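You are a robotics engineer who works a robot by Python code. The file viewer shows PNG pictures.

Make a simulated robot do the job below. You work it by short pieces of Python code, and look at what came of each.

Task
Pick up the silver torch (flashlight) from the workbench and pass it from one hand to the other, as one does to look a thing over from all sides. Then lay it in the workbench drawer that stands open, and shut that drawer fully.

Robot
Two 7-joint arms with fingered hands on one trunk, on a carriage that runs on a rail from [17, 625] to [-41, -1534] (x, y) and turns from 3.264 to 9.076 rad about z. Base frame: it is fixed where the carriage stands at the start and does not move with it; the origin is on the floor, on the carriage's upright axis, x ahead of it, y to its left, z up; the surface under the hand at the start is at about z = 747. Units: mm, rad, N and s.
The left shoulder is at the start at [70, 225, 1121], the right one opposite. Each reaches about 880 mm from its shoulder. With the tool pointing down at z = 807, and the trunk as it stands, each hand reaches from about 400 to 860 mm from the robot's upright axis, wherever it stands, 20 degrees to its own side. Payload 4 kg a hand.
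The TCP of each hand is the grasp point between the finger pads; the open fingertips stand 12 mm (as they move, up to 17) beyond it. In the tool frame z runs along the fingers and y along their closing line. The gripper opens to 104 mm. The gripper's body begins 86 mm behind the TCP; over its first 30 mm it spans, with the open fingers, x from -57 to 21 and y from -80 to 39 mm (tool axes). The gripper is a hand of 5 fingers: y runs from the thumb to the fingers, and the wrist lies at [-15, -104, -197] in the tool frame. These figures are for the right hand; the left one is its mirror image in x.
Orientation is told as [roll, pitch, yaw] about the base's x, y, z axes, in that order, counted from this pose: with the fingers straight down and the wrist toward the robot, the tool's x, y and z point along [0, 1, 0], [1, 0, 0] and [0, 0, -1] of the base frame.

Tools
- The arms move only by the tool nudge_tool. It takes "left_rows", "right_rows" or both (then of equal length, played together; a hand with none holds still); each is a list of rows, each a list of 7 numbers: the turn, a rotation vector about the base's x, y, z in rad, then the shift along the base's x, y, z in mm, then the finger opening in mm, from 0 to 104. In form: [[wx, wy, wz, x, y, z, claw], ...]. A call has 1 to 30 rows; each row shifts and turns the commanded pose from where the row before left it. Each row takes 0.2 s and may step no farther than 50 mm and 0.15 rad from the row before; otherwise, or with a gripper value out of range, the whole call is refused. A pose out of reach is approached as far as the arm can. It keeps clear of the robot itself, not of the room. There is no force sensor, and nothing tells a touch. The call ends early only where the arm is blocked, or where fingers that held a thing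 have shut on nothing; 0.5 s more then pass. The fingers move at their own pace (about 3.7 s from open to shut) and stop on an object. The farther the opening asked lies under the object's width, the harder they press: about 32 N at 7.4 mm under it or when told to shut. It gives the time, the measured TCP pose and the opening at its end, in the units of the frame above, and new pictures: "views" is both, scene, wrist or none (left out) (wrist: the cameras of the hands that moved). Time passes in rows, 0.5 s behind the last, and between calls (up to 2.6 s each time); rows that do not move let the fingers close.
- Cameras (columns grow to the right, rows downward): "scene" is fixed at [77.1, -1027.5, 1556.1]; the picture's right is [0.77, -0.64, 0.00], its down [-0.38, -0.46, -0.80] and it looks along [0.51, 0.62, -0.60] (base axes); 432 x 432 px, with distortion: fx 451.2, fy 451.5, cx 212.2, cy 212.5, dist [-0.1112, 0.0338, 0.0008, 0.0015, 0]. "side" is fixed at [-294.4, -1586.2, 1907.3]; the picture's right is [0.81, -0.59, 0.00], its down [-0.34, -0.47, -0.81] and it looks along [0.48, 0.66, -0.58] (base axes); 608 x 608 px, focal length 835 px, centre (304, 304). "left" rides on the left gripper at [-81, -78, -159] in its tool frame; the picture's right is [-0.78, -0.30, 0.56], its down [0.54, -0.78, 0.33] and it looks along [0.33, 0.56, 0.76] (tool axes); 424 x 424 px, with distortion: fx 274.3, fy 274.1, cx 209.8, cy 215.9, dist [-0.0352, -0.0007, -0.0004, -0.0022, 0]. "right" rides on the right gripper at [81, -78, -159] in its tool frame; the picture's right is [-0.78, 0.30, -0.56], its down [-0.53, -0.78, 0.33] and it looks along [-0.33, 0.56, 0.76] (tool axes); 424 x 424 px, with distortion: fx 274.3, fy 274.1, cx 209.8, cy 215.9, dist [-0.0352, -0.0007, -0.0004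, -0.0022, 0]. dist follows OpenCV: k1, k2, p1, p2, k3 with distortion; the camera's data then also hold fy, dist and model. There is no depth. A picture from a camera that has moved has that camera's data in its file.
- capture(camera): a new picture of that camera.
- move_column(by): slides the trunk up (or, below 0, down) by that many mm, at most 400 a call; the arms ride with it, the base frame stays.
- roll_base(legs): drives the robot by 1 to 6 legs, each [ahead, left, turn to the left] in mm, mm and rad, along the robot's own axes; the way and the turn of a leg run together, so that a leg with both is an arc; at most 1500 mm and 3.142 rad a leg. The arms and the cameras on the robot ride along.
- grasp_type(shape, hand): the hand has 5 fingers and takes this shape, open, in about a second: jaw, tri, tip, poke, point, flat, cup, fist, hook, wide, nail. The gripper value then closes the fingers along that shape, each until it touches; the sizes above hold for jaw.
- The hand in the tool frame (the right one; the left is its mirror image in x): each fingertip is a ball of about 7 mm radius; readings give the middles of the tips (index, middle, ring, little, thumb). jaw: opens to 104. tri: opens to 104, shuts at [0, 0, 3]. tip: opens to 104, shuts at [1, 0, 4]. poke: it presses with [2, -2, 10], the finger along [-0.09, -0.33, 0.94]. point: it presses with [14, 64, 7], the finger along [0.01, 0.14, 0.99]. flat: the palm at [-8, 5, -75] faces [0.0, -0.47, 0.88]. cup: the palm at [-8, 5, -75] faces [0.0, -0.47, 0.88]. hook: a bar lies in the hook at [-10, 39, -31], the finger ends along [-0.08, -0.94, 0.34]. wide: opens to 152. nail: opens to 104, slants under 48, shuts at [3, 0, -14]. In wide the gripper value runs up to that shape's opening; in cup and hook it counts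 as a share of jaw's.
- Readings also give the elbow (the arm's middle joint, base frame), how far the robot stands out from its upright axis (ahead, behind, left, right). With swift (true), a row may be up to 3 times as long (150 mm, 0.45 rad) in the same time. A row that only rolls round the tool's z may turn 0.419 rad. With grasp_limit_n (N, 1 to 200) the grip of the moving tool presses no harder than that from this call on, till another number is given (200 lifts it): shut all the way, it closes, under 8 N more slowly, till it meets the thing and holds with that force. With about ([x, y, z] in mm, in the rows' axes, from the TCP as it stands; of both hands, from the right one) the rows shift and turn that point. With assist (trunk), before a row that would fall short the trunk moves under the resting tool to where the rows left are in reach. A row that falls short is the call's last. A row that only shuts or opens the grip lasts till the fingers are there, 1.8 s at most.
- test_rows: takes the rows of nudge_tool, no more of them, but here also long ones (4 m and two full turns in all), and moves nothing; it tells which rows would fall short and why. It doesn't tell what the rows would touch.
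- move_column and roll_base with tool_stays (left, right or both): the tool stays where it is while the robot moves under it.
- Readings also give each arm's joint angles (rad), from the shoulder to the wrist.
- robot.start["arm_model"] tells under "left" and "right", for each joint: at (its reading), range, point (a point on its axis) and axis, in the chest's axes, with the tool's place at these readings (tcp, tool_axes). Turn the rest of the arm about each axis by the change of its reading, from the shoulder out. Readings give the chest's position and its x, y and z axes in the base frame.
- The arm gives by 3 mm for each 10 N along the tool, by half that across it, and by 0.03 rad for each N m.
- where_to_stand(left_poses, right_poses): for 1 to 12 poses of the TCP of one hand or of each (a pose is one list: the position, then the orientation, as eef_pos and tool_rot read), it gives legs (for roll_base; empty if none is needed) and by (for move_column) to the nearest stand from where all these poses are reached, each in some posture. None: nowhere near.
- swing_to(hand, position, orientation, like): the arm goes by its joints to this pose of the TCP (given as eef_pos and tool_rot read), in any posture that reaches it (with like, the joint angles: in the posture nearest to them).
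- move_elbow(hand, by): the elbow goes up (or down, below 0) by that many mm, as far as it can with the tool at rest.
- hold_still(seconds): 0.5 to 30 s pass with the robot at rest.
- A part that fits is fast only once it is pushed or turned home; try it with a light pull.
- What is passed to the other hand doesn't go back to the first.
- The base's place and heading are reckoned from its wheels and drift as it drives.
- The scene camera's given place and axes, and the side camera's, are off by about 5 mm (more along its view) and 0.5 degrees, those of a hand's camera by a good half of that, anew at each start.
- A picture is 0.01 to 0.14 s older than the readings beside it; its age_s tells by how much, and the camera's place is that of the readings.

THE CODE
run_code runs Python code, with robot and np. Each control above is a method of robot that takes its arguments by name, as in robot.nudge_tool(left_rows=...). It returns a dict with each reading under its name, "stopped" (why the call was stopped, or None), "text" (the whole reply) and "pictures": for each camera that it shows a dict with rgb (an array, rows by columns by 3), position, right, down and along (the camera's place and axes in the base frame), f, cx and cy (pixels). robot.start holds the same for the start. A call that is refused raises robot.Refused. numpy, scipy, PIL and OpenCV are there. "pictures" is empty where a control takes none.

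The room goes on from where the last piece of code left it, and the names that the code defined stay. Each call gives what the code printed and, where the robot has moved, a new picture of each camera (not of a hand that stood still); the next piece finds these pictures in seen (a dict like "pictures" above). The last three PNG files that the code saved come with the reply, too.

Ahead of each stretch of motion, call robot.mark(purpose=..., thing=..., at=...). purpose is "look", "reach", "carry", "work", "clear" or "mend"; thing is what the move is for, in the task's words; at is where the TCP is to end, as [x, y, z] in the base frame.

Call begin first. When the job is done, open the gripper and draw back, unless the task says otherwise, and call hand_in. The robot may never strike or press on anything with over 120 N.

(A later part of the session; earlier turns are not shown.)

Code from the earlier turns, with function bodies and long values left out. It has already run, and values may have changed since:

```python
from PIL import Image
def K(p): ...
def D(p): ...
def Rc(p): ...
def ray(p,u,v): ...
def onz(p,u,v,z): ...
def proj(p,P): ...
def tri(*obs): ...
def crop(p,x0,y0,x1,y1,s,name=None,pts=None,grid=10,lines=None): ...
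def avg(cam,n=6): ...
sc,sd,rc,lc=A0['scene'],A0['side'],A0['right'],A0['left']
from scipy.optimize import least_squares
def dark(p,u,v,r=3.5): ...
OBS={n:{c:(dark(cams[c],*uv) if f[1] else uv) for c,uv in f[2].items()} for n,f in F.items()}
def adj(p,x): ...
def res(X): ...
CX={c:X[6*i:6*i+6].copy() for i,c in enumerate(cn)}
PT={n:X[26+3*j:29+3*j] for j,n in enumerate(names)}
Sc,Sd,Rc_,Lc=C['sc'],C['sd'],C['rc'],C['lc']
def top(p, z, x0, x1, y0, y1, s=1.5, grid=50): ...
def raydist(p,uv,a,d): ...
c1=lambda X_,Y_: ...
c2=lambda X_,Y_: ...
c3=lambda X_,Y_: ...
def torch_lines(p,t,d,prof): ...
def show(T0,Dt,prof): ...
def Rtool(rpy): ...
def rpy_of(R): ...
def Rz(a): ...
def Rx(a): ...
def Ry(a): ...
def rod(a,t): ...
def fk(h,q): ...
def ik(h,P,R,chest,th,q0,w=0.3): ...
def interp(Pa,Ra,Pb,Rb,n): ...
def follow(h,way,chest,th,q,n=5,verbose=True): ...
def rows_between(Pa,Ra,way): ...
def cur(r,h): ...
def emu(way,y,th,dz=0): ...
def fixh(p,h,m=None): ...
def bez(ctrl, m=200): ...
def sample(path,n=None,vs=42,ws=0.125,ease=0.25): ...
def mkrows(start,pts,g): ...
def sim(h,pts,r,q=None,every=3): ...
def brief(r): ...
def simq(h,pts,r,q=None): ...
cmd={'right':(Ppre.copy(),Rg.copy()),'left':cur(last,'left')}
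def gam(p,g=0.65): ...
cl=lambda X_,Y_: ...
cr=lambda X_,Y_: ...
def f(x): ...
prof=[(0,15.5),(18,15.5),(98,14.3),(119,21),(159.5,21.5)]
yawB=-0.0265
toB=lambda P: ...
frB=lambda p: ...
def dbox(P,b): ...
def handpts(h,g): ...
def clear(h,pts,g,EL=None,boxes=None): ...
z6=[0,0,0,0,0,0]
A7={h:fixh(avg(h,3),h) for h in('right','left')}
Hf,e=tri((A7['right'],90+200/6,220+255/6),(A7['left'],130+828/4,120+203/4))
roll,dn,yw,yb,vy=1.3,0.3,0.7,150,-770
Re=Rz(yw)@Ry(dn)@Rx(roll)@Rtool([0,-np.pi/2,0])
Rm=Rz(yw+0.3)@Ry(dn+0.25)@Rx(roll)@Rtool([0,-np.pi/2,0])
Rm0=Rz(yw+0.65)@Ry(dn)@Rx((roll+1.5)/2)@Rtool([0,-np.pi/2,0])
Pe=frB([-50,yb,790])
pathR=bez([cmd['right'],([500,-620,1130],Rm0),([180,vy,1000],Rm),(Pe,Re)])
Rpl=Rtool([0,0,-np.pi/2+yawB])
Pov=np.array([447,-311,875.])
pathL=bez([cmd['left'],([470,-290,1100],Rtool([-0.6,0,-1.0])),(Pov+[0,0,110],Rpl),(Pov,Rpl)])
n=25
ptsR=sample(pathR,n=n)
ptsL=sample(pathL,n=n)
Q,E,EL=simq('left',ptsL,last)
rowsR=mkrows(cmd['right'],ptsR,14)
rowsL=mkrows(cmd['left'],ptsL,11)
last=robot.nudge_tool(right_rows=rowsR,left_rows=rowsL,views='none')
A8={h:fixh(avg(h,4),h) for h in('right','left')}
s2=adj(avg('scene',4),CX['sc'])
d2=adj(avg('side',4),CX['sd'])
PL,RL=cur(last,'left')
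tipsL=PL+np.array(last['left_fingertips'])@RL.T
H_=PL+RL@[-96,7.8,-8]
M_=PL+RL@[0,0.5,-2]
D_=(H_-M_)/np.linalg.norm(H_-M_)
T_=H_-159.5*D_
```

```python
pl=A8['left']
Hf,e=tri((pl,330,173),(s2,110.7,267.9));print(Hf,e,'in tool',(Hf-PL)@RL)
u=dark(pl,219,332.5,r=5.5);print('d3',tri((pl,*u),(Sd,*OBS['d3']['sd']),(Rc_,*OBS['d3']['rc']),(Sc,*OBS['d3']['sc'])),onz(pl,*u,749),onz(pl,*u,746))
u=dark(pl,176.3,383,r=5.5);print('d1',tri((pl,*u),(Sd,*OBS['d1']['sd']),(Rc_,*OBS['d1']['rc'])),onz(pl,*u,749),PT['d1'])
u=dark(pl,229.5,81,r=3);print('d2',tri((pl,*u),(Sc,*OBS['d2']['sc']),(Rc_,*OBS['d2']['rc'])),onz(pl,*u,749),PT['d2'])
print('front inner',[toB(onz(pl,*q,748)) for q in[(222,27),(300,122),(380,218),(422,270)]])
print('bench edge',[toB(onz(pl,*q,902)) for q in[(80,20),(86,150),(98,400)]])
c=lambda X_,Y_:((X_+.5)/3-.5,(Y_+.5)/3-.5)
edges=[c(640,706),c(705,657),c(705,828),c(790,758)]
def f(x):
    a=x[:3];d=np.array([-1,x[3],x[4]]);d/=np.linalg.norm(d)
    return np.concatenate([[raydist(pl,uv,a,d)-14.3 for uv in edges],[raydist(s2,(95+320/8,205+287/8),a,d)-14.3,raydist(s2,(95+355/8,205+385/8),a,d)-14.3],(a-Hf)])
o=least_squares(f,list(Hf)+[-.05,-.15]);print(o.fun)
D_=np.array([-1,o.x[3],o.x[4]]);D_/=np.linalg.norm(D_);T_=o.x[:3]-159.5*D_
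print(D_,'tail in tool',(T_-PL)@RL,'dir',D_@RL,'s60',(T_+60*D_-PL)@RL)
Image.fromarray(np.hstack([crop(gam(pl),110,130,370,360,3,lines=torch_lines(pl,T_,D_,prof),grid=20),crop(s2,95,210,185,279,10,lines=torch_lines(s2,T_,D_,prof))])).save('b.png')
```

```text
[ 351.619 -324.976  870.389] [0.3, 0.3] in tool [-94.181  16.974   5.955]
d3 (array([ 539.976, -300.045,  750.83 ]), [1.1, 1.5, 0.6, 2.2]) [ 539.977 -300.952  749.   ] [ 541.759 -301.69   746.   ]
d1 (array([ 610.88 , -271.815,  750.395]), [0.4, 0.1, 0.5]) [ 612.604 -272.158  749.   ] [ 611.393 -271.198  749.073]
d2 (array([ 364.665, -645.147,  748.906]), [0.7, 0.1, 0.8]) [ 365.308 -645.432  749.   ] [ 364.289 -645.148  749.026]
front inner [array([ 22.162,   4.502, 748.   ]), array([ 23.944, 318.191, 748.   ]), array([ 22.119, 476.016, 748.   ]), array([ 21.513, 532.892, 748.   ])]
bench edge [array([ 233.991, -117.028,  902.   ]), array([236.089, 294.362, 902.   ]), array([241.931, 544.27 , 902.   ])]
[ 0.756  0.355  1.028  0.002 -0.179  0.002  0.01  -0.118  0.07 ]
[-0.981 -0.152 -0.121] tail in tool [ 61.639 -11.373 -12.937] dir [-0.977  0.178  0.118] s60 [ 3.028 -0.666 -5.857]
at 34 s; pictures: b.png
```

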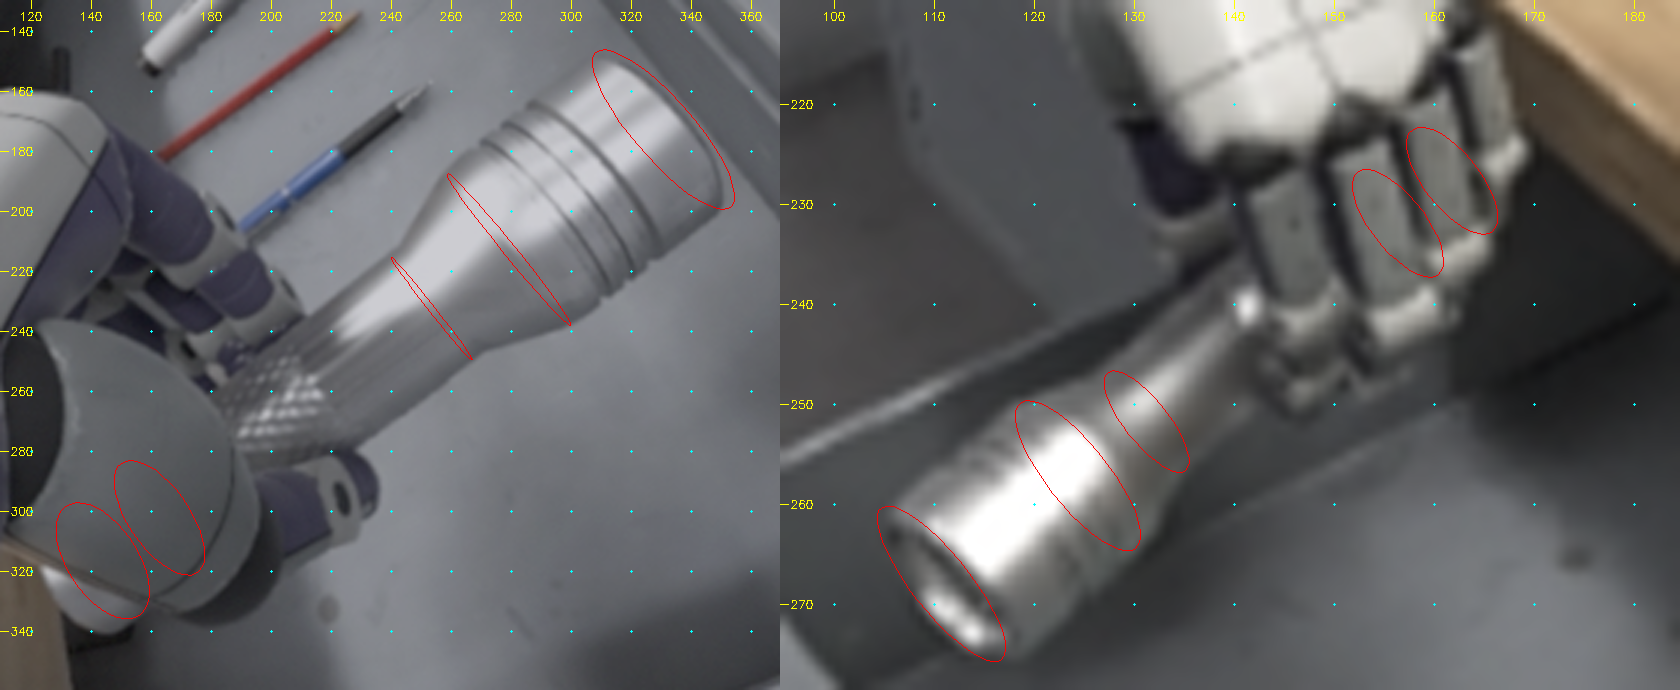

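```python
Tt,Dtt=(T_-PL)@RL,D_@RL
Rdn=Rz(-0.07)@Ry(0.14)@Rpl;Pdn=np.array([445,-308,761.])
for s_,r_ in prof: print(s_,Pdn+Rdn@(Tt+Dtt*s_),'bottom',(Pdn+Rdn@(Tt+Dtt*s_))[2]-r_)
print('tips',(Pdn+np.array(last['left_fingertips'])@Rdn.T)[:,2]-7)
pts=sample(bez([cmd['left'],(Pdn+[0,0,50],Rdn),(Pdn+[0,0,7],Rdn)],40),n=7,ease=0.45)+[(Pdn+[0,0,3],Rdn),(Pdn,Rdn)]
Q,E,EL=simq('left',pts,last);print(E.max(),clear('left',pts,46,EL))
rowsL=mkrows(cmd['left'],pts,11)
t=robot.test_rows(left_rows=rowsL)['text'];print(t)
if t.startswith('every') and min(v[0] for v in clear('left',pts,46,EL).values())>12:
    robot.mark(purpose='carry',thing='silver torch',at=[float(v) for v in Pdn])
    last=robot.nudge_tool(left_rows=rowsL,views='none');brief(last);cmd['left']=(Pdn,Rdn)
```

```text
0 [ 508.644 -302.703  765.17 ] bottom 749.6703418350992
18 [ 490.71  -304.197  765.532] bottom 750.0317267982293
98 [ 411.003 -310.84   767.138] bottom 752.8378821899189
119 [ 390.079 -312.583  767.559] bottom 746.5594979802373
159.5 [ 349.728 -315.946  768.373] bottom 746.8726141472802
tips [751.015 750.438 750.363 761.301 752.222]
0.0002437482355163685 {'front': (72, 8, 27), 'handle': (147, 5, 1), 'top': (23, 8, 26), 'wl': (15, 8, 24), 'wr': (430, 2, 16), 'gun': (91, 8, 26)}
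every row is in reach
left fingertips at the last pose, as now bent (base frame): [[440.0, -324.0, 757.0], [454.0, -323.0, 756.0], [470.0, -323.0, 757.0], [487.0, -325.0, 768.0], [446.0, -290.0, 759.0]]
stopped None
time_s 36.5
left_eef_pos [445.6, -307.3, 760.8]
left_tool_rot [-0.14, -0.008, -1.668]
left_grip_width 8.2
left_fingertips [[-6.4, 8.5, 4.3], [10.8, 10.0, 2.4], [27.8, 11.8, -0.2], [42.8, 13.7, -12.3], [0.1, -13.7, 2.7]]
left_joint angles [0.805, -0.005, -1.244, 0.972, 1.44, -1.192, -1.18]
left_elbow [243.0, -30.8, 1030.4]
right_eef_pos [247.5, -648.2, 789.5]
right_tool_rot [1.259, -0.258, -0.789]
right_grip_width 12.1
right_fingertips [[5.6, 14.1, 4.8], [-11.1, 14.3, 3.4], [-26.6, 14.5, 1.2], [-42.3, 17.3, -10.6], [0.1, -15.0, 2.9]]
right_joint angles [-0.288, 1.065, -1.595, 1.552, 1.667, 1.871, 0.747]
right_elbow [155.1, -805.4, 1088.0]
chest position [-7.8, -318.8, 1260.1]
NEW left joints allow a turn about the tool's z of [0.524, -2.094]
at 37 s; pictures: scene, left, side
```

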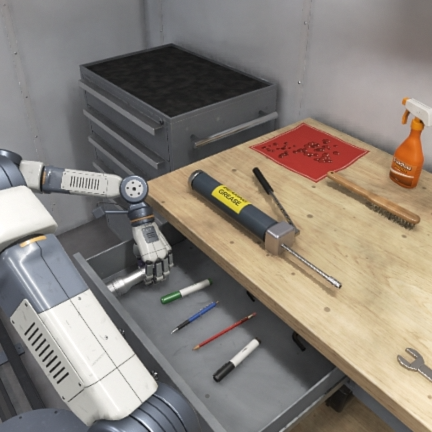

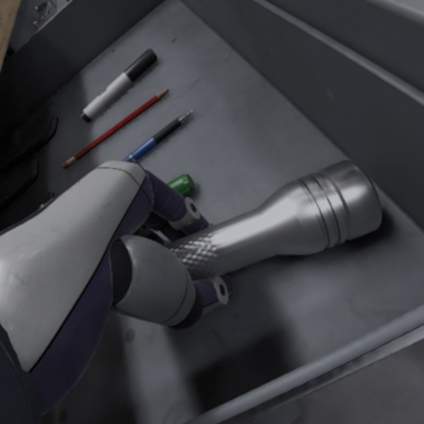

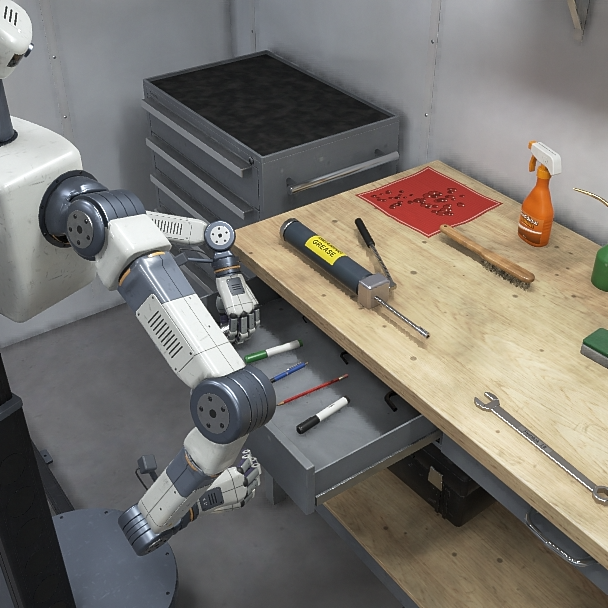

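```python
pl=fixh(avg('left',4),'left');s2=adj(avg('scene',6),CX['sc']);d2=adj(avg('side',4),CX['sd'])
PL,RL=cur(last,'left');tipsL=PL+np.array(last['left_fingertips'])@RL.T
crop(gam(pl),120,130,410,350,4,'a.png',pts=proj(pl,tipsL),grid=10)
Image.fromarray(np.hstack([crop(gam(s2,.8),95,235,185,310,9,pts=proj(s2,tipsL)),crop(gam(d2,.8),195,290,285,365,9,pts=proj(d2,tipsL))])).save('b.png')
print(onz(pl,364,195,770))
```

```text
[ 343.861 -289.582  770.   ]
at 37 s; pictures: a.png, b.png
```

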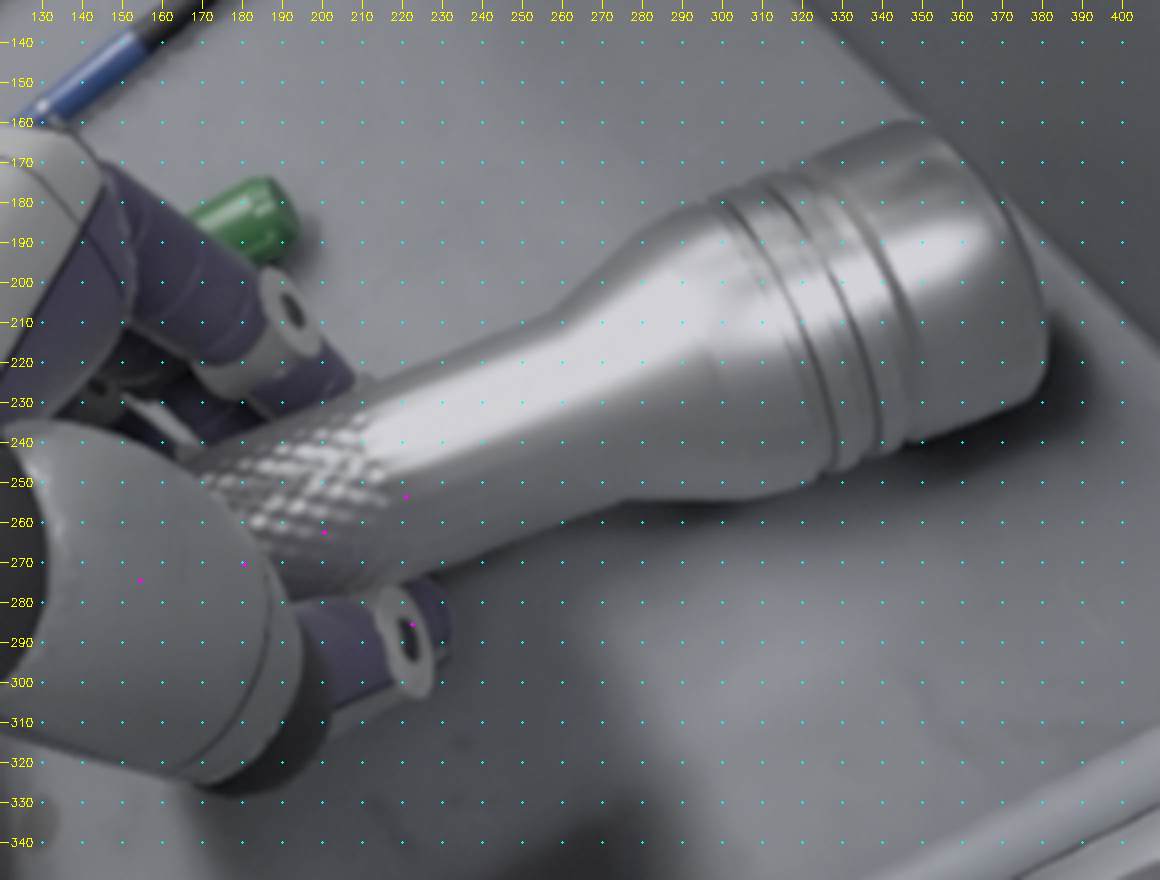

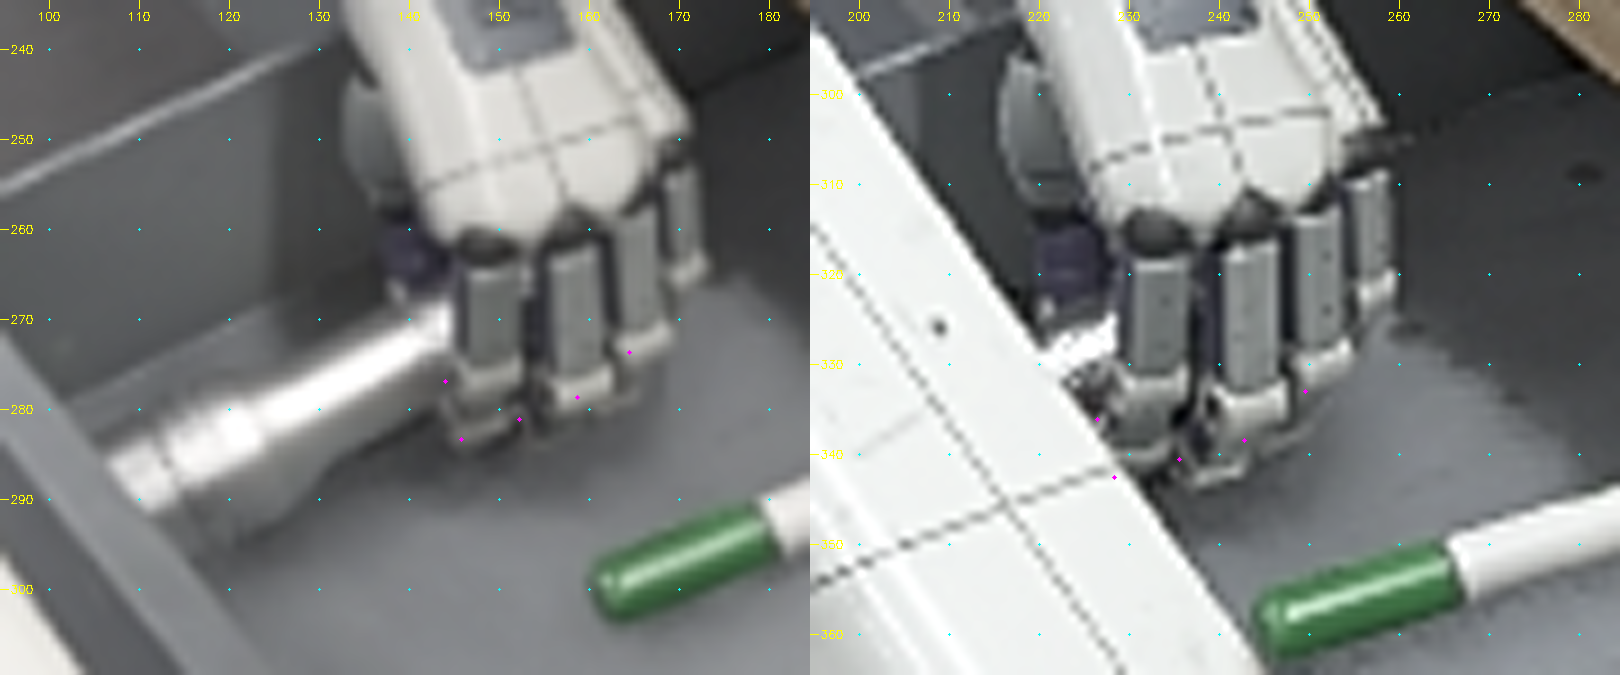

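```python
robot.mark(purpose='clear',thing='silver torch',at=[float(v) for v in Pdn])
last=robot.nudge_tool(left_rows=[z6+[g] for g in(16,21,26,32,39,46)],views='none');brief(last)
pl=fixh(avg('left',4),'left');s2=adj(avg('scene',6),CX['sc']);d2=adj(avg('side',4),CX['sd'])
PL,RL=cur(last,'left');tipsL=PL+np.array(last['left_fingertips'])@RL.T
crop(gam(pl),120,130,410,370,4,'a.png',pts=proj(pl,tipsL),grid=10)
Image.fromarray(np.hstack([crop(gam(s2,.8),95,235,185,310,9,pts=proj(s2,tipsL)),crop(gam(d2,.8),195,290,285,365,9,pts=proj(d2,tipsL))])).save('b.png')
```

```text
stopped None
time_s 39.8
left_eef_pos [445.6, -307.3, 760.7]
left_tool_rot [-0.138, -0.008, -1.67]
left_grip_width 46.3
left_fingertips [[-5.4, 30.3, 4.4], [10.2, 30.0, 3.7], [27.6, 31.1, -0.3], [42.3, 31.3, -12.0], [0.2, -30.9, 2.8]]
left_joint angles [0.805, -0.005, -1.244, 0.972, 1.44, -1.192, -1.18]
left_elbow [241.4, -33.3, 1029.9]
right_eef_pos [247.4, -648.2, 789.6]
right_tool_rot [1.259, -0.258, -0.789]
right_grip_width 12.1
right_fingertips [[5.6, 14.1, 4.8], [-11.1, 14.3, 3.4], [-26.6, 14.5, 1.2], [-42.3, 17.3, -10.6], [0.1, -15.0, 2.9]]
right_joint angles [-0.288, 1.065, -1.595, 1.552, 1.667, 1.871, 0.747]
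right_elbow [155.1, -805.4, 1088.0]
chest position [-8.1, -318.8, 1260.2]
NEW left joints allow a turn about the tool's z of [0.524, -2.094]
at 40 s; pictures: scene, left, side, a.png, b.png
```

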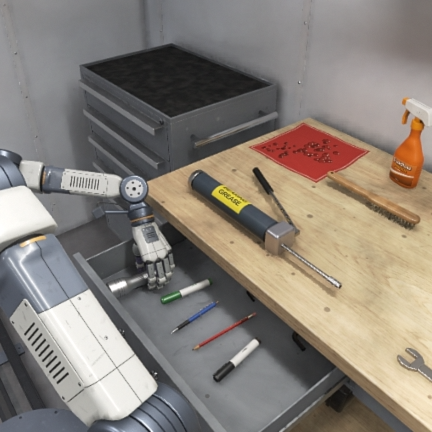

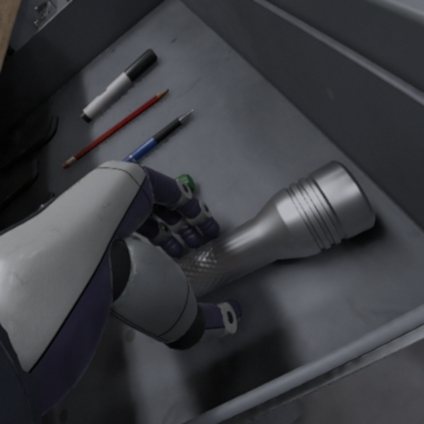

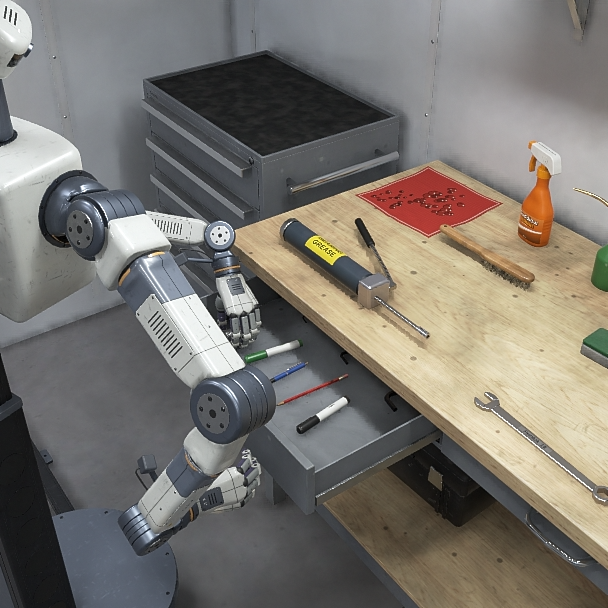

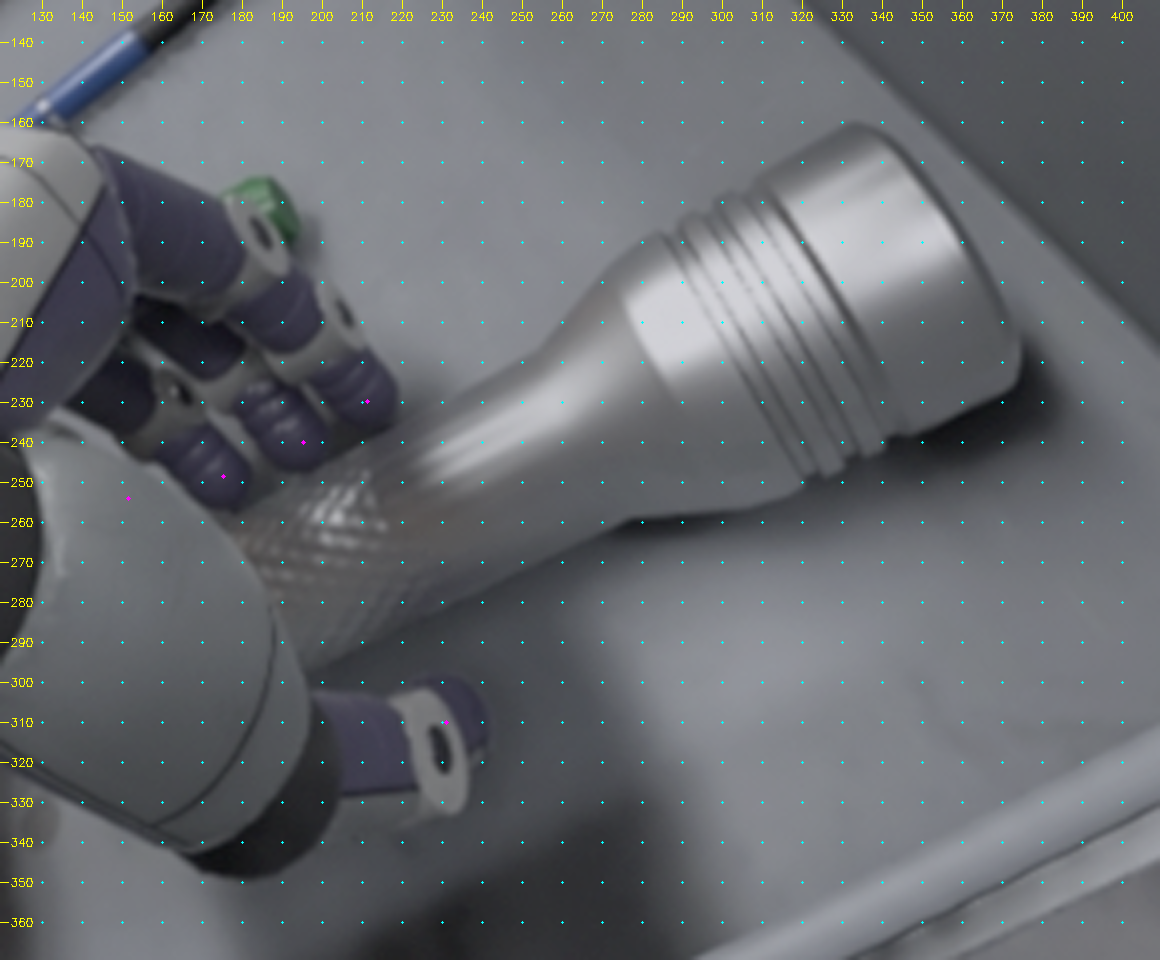

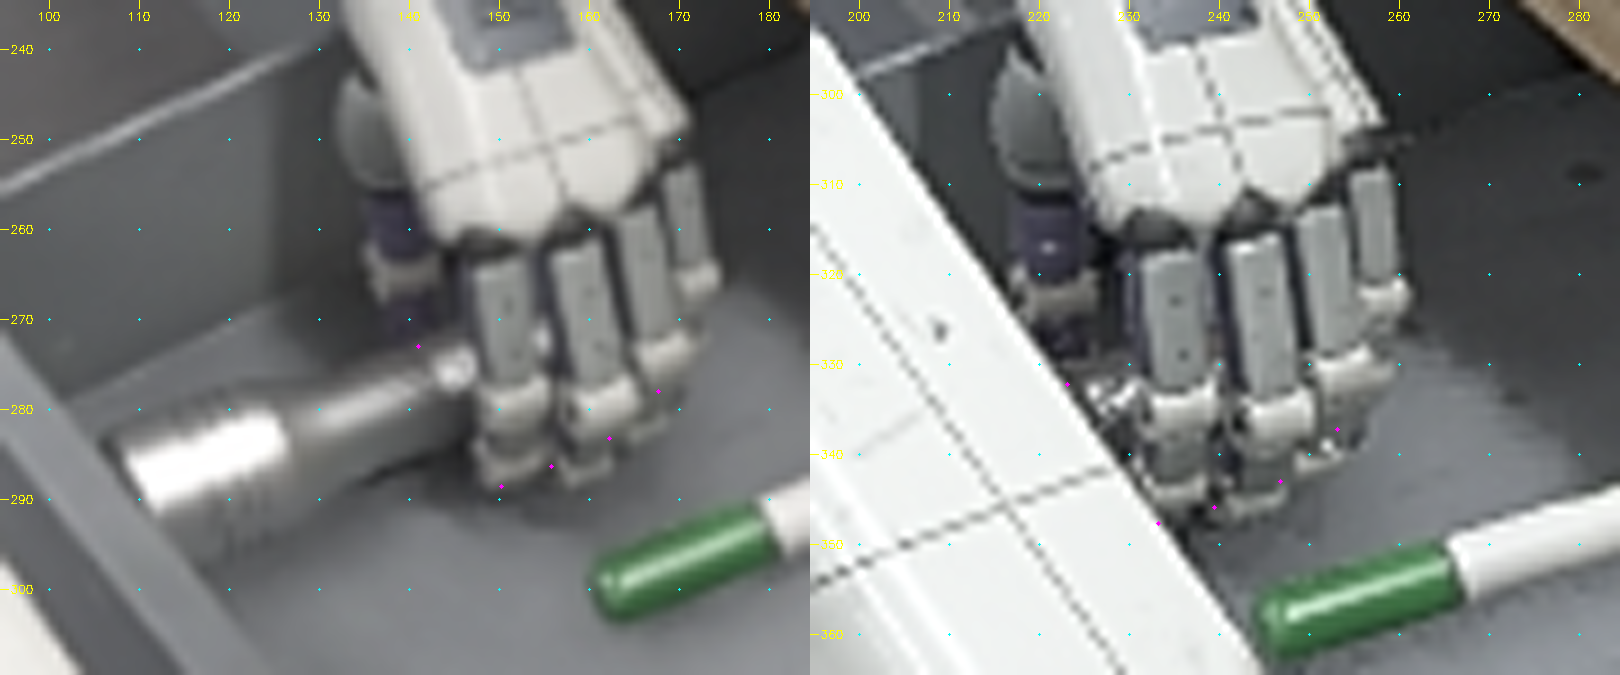

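```python
Pup=np.array([425,-300,990.])
pts=sample(bez([cmd['left'],(Pdn+[0,0,110],Rdn),(Pup,Rdn)],40),n=9,ease=0.4)
rowsL=mkrows(cmd['left'],pts,[46,46,46,46,60,70,70,70,70])
print(clear('left',pts,46))
t=robot.test_rows(left_rows=rowsL)['text'];print(t)
if t.startswith('every'):
    robot.mark(purpose='clear',thing='silver torch',at=[float(v) for v in Pup])
    last=robot.nudge_tool(left_rows=rowsL,views='none');brief(last);cmd['left']=(Pup,Rdn)
```

```text
{'front': (82, 0, 27), 'handle': (147, 1, 1), 'top': (25, 0, 19), 'wl': (21, 0, 23), 'wr': (430, 0, 16), 'gun': (91, 0, 26)}
every row is in reach
left fingertips at the last pose, as now bent (base frame): [[416.0, -330.0, 987.0], [432.0, -331.0, 985.0], [449.0, -334.0, 986.0], [466.0, -337.0, 996.0], [428.0, -270.0, 987.0]]
stopped None
time_s 42.0
left_eef_pos [424.8, -300.5, 989.1]
left_tool_rot [-0.141, -0.003, -1.667]
left_grip_width 66.8
left_fingertips [[-5.9, 42.1, 4.3], [10.8, 41.5, 4.2], [28.7, 42.5, 1.2], [42.5, 41.3, -13.3], [0.0, -42.0, 3.6]]
left_joint angles [1.056, 0.145, -1.141, 1.531, 1.553, -1.447, -0.674]
left_elbow [273.8, 31.2, 1103.1]
right_eef_pos [247.4, -648.2, 789.5]
right_tool_rot [1.259, -0.258, -0.789]
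right_grip_width 12.1
right_fingertips [[5.6, 14.1, 4.8], [-11.1, 14.3, 3.4], [-26.6, 14.5, 1.2], [-42.3, 17.3, -10.6], [0.1, -15.0, 2.9]]
right_joint angles [-0.288, 1.063, -1.595, 1.548, 1.669, 1.871, 0.747]
right_elbow [155.8, -802.5, 1085.8]
chest position [-8.8, -319.2, 1261.9]
NEW left joints allow a turn about the tool's z of [1.92, -3.491]
at 42 s; pictures: scene, left, side
```

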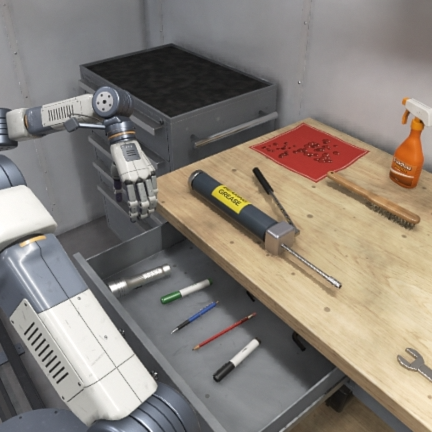

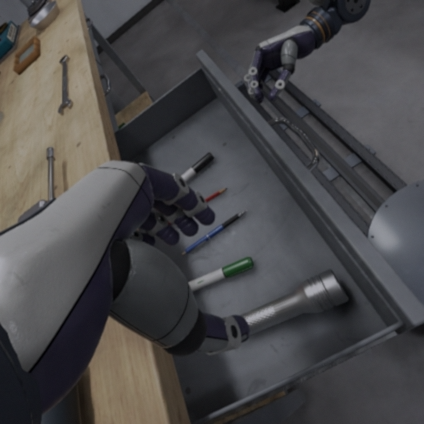

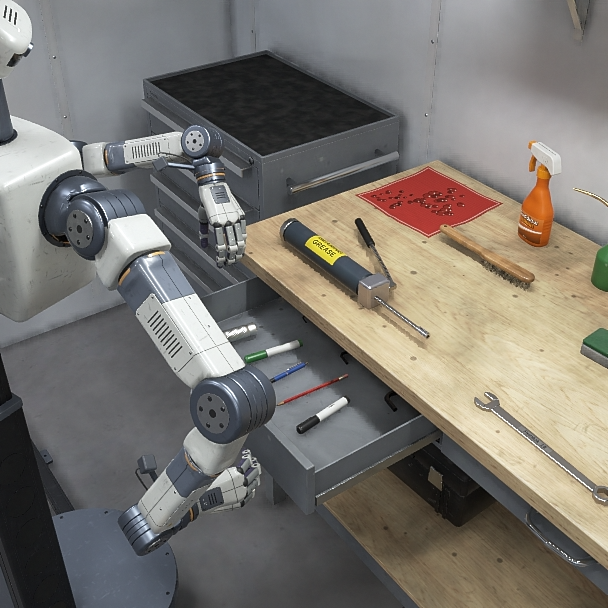

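```python
pr=fixh(avg('right',4),'right');pl=fixh(avg('left',4),'left')
def seg(p,a,b,n=20): return proj(p,np.array([frB(np.array(a)+(np.array(b)-np.array(a))*t) for t in np.linspace(0,1,n)]))
Ls=lambda p:[seg(p,[242,-500,902],[242,400,902]),seg(p,[242,-500,867],[242,400,867]),seg(p,[0,0,858],[0,300,858]),seg(p,[0,0,744],[0,300,744]),seg(p,[0,0,744],[0,0,858]),seg(p,[300,-20,744],[300,-600,744]),seg(p,[300,-20,858],[300,-600,858]),seg(p,[300,-20,744],[300,-20,858])]
crop(gam(pr),0,0,424,424,3,'a.png',lines=Ls(pr),grid=20)
crop(gam(pl),40,0,380,200,4,'b.png',lines=Ls(pl),grid=20)
PR,RR=cur(last,'right');tipsR=PR+np.array(last['right_fingertips'])@RR.T;print(toB(PR),toB(tipsR))
pp=interp(Pe,Re,frB([286,yb,790]),Re,10)
Q,E,EL=simq('right',pp,last);print(Q.round(2),E.max(),EL.round(),clear('right',pp,14,EL)['top'])
print(robot.test_rows(right_rows=mkrows(cmd['right'],pp,14))['text'])
```

```text
[-50.563 148.913 789.5  ] [[-37.075 144.721 796.827]
 [-38.54  137.194 781.925]
 [-40.534 129.627 768.364]
 [-47.571 114.157 758.13 ]
 [-58.977 160.809 784.905]]
[[-0.44  1.08 -1.29  1.57  1.6   1.7   0.74]
 [-0.47  1.1  -1.15  1.58  1.59  1.59  0.75]
 [-0.46  1.11 -1.08  1.58  1.6   1.51  0.75]
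 [-0.42  1.12 -1.03  1.57  1.62  1.43  0.76]
 [-0.37  1.12 -1.    1.55  1.64  1.35  0.77]
 [-0.32  1.12 -0.97  1.52  1.65  1.27  0.78]
 [-0.26  1.11 -0.95  1.48  1.66  1.19  0.79]
 [-0.19  1.1  -0.93  1.43  1.66  1.11  0.81]
 [-0.12  1.07 -0.92  1.36  1.64  1.03  0.83]
 [-0.04  1.04 -0.91  1.29  1.62  0.95  0.86]] 0.000456985968081967 [[ 140. -814. 1100.]
 [ 140. -817. 1105.]
 [ 146. -818. 1108.]
 [ 154. -817. 1108.]
 [ 162. -815. 1107.]
 [ 171. -813. 1104.]
 [ 179. -809. 1100.]
 [ 188. -803. 1093.]
 [ 198. -796. 1085.]
 [ 209. -787. 1076.]] (25, 9, 3)
every row is in reach
right fingertips at the last pose, as now bent (base frame): [[597.0, -661.0, 799.0], [596.0, -667.0, 783.0], [594.0, -676.0, 769.0], [585.0, -691.0, 760.0], [576.0, -644.0, 786.0]]
at 42 s; pictures: scene, side, a.png, b.png
```

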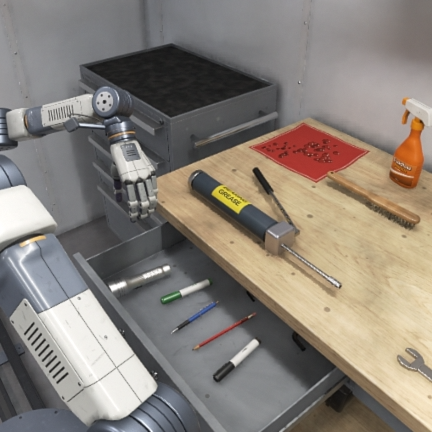

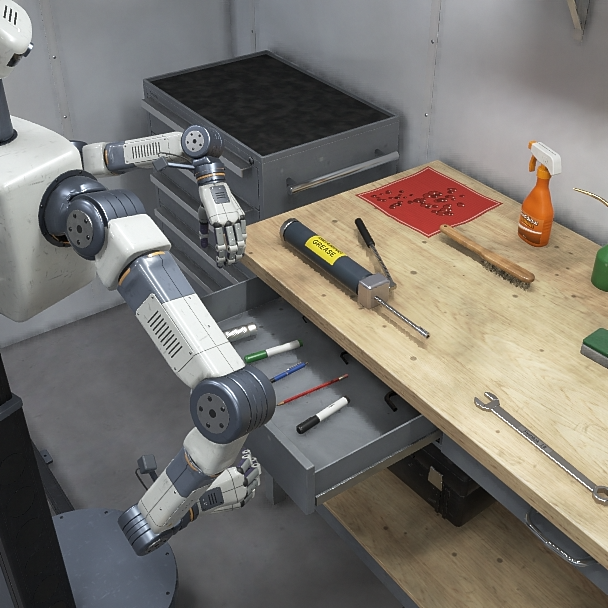

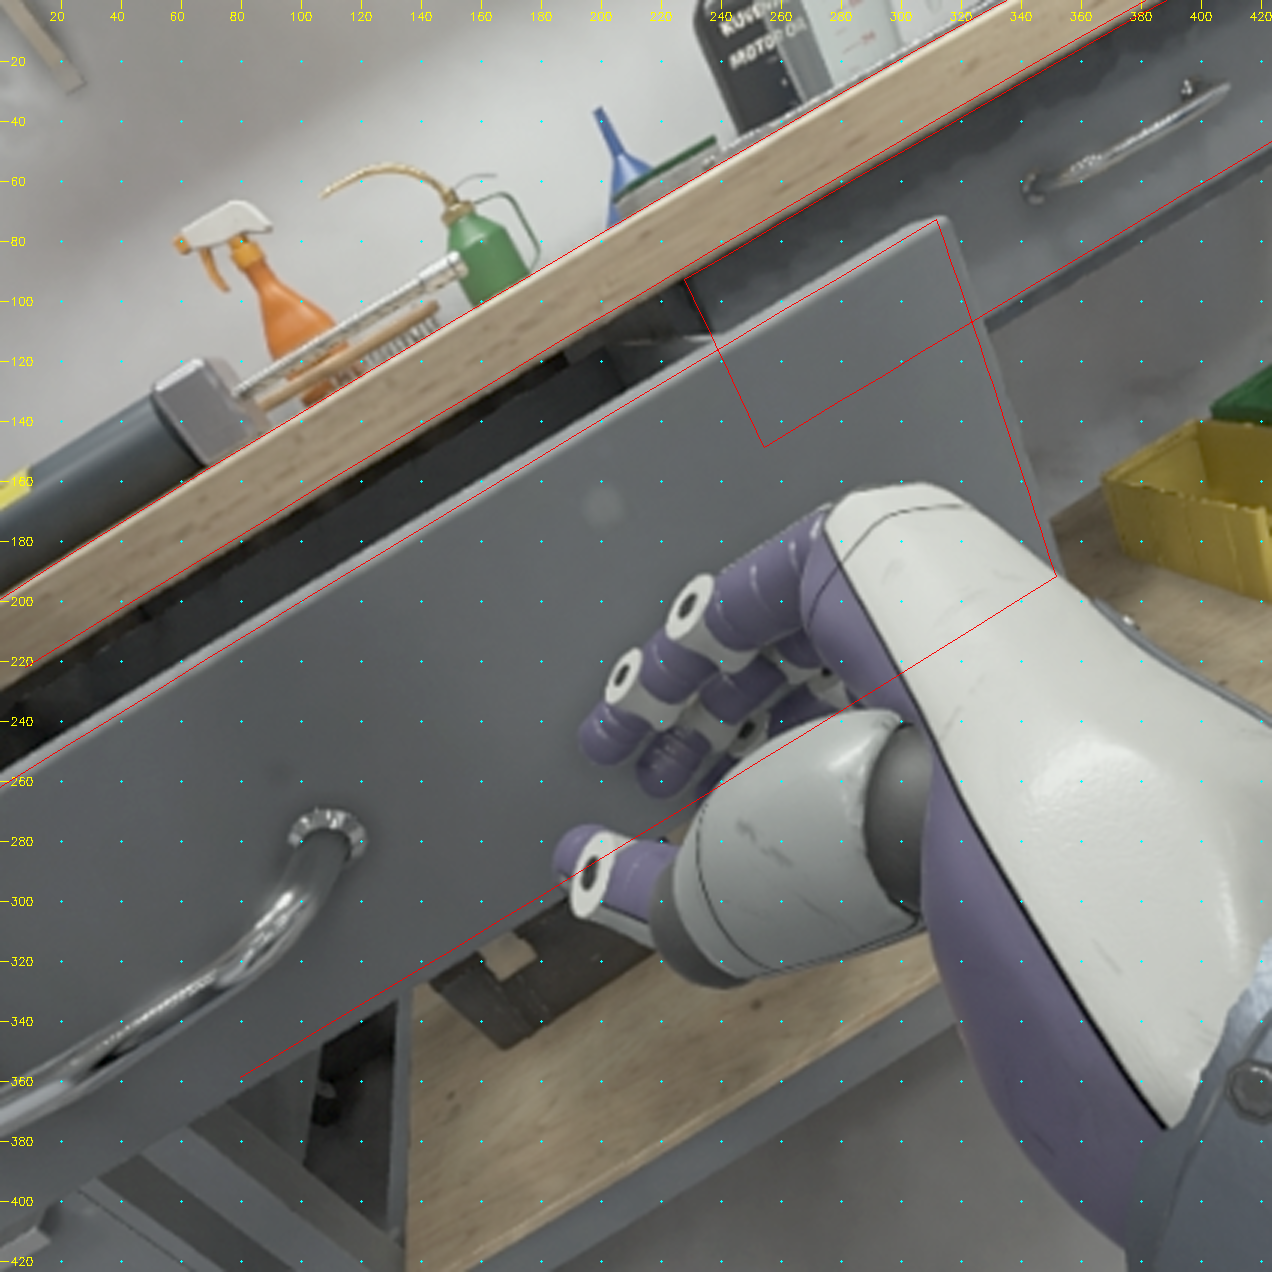

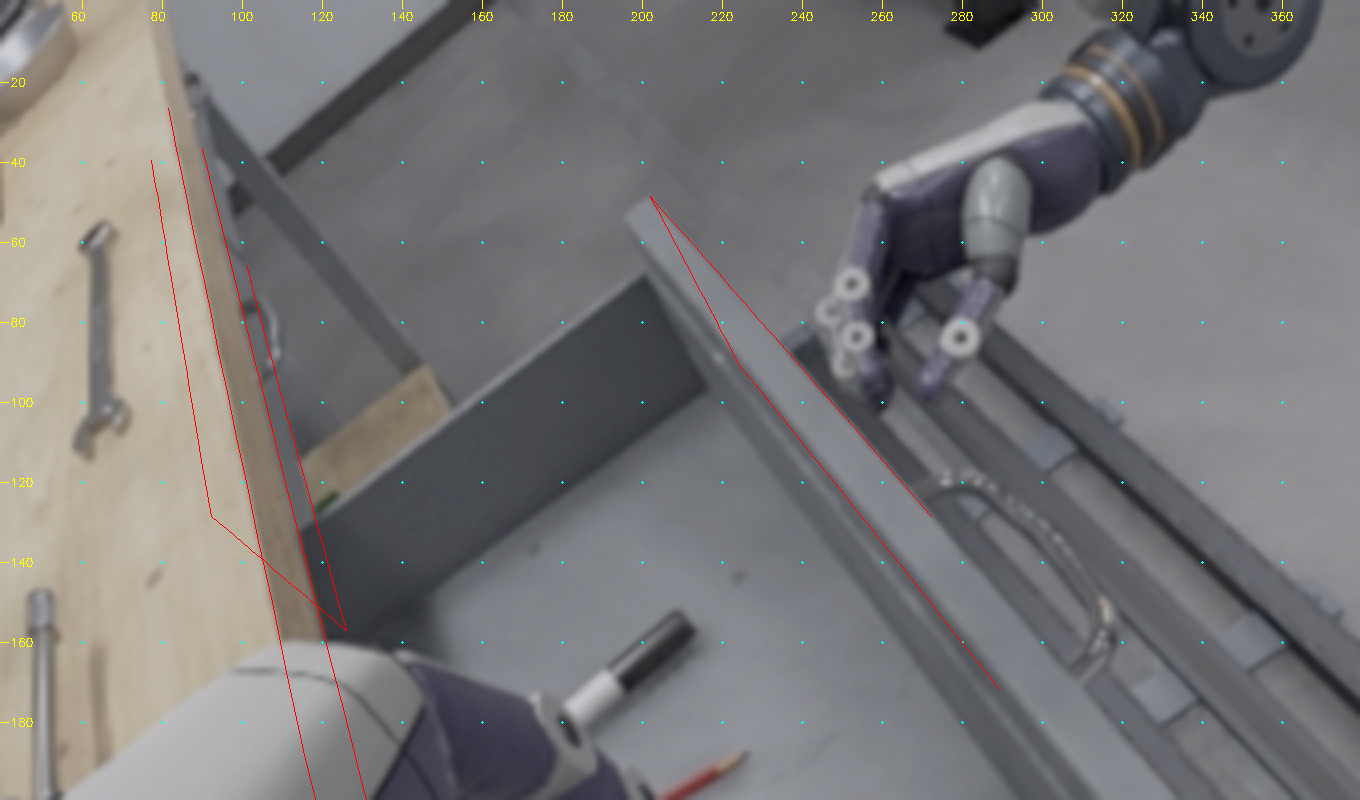

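```python
steps=np.array([8,8,7,8,11,15,19,22,24,24,24,24,24,22,20,17,13,9,6,3.]);steps*=308/steps.sum()
xs=-50+np.cumsum(steps)
pp=[(frB([x,yb,790]),Re) for x in xs]
rowsR=mkrows(cmd['right'],pp,14)
robot.mark(purpose='work',thing='workbench drawer',at=[float(v) for v in frB([274,yb,790])])
last=robot.nudge_tool(right_rows=rowsR,views='none');brief(last)
if not last['stopped']: cmd['right']=pp[-1]
PR,RR=cur(last,'right');print(toB(PR),toB(PR+np.array(last['right_fingertips'])@RR.T))
```

```text
stopped None
time_s 46.6
left_eef_pos [424.5, -300.2, 989.3]
left_tool_rot [-0.141, -0.003, -1.667]
left_grip_width 66.8
left_fingertips [[-5.9, 42.1, 4.3], [10.8, 41.5, 4.2], [28.7, 42.5, 1.2], [42.5, 41.3, -13.3], [0.0, -42.0, 3.6]]
left_joint angles [1.058, 0.147, -1.14, 1.534, 1.553, -1.449, -0.67]
left_elbow [271.8, 31.7, 1101.6]
right_eef_pos [556.8, -654.0, 790.8]
right_tool_rot [1.26, -0.258, -0.791]
right_grip_width 13.0
right_fingertips [[5.6, 14.1, 4.8], [-12.3, 15.4, 4.6], [-26.6, 14.5, 1.2], [-42.3, 17.3, -10.6], [0.1, -15.0, 2.9]]
right_joint angles [0.124, 1.129, -1.281, 1.361, 1.785, 1.147, 0.853]
right_elbow [234.3, -793.3, 1097.5]
chest position [-8.3, -318.6, 1260.1]
NEW right joints allow a turn about the tool's z of [3.84, -1.396]
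[258.882 151.313 790.8  ] [[272.358 147.093 798.133]
 [272.472 139.135 782.046]
 [268.892 132.024 769.657]
 [261.834 116.574 759.408]
 [250.492 163.227 786.207]]
at 47 s; pictures: scene, right, side
```

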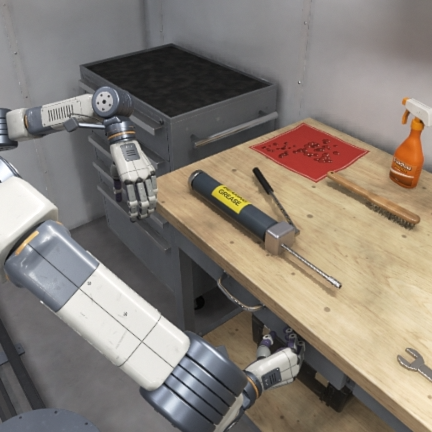

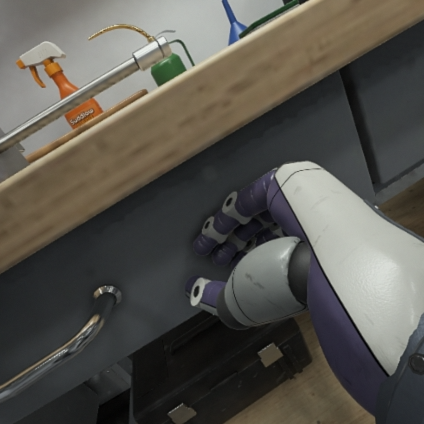

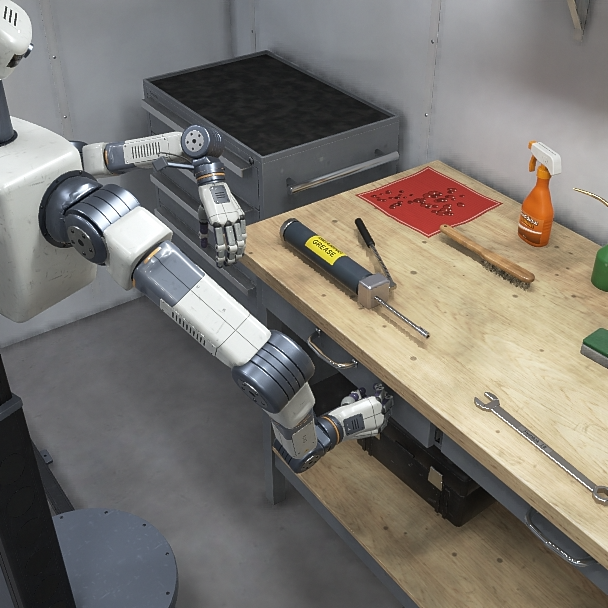

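```python
pr=fixh(avg('right',6),'right');d2=adj(avg('side',8),CX['sd']);s2=adj(avg('scene',8),CX['sc'])
G1={'r':pr,'d':d2,'s':s2}
Ls=lambda p:[seg(p,[x,100,744],[x,-100,744]) for x in(280,290,300)]
Image.fromarray(np.hstack([crop(gam(d2),400,410,470,480,11,lines=Ls(d2)),crop(gam(s2),305,355,375,425,11,lines=Ls(s2))])).save('a.png')
crop(gam(pr,.5),290,40,424,250,5,'b.png')
```

```text
at 47 s; pictures: a.png, b.png
```

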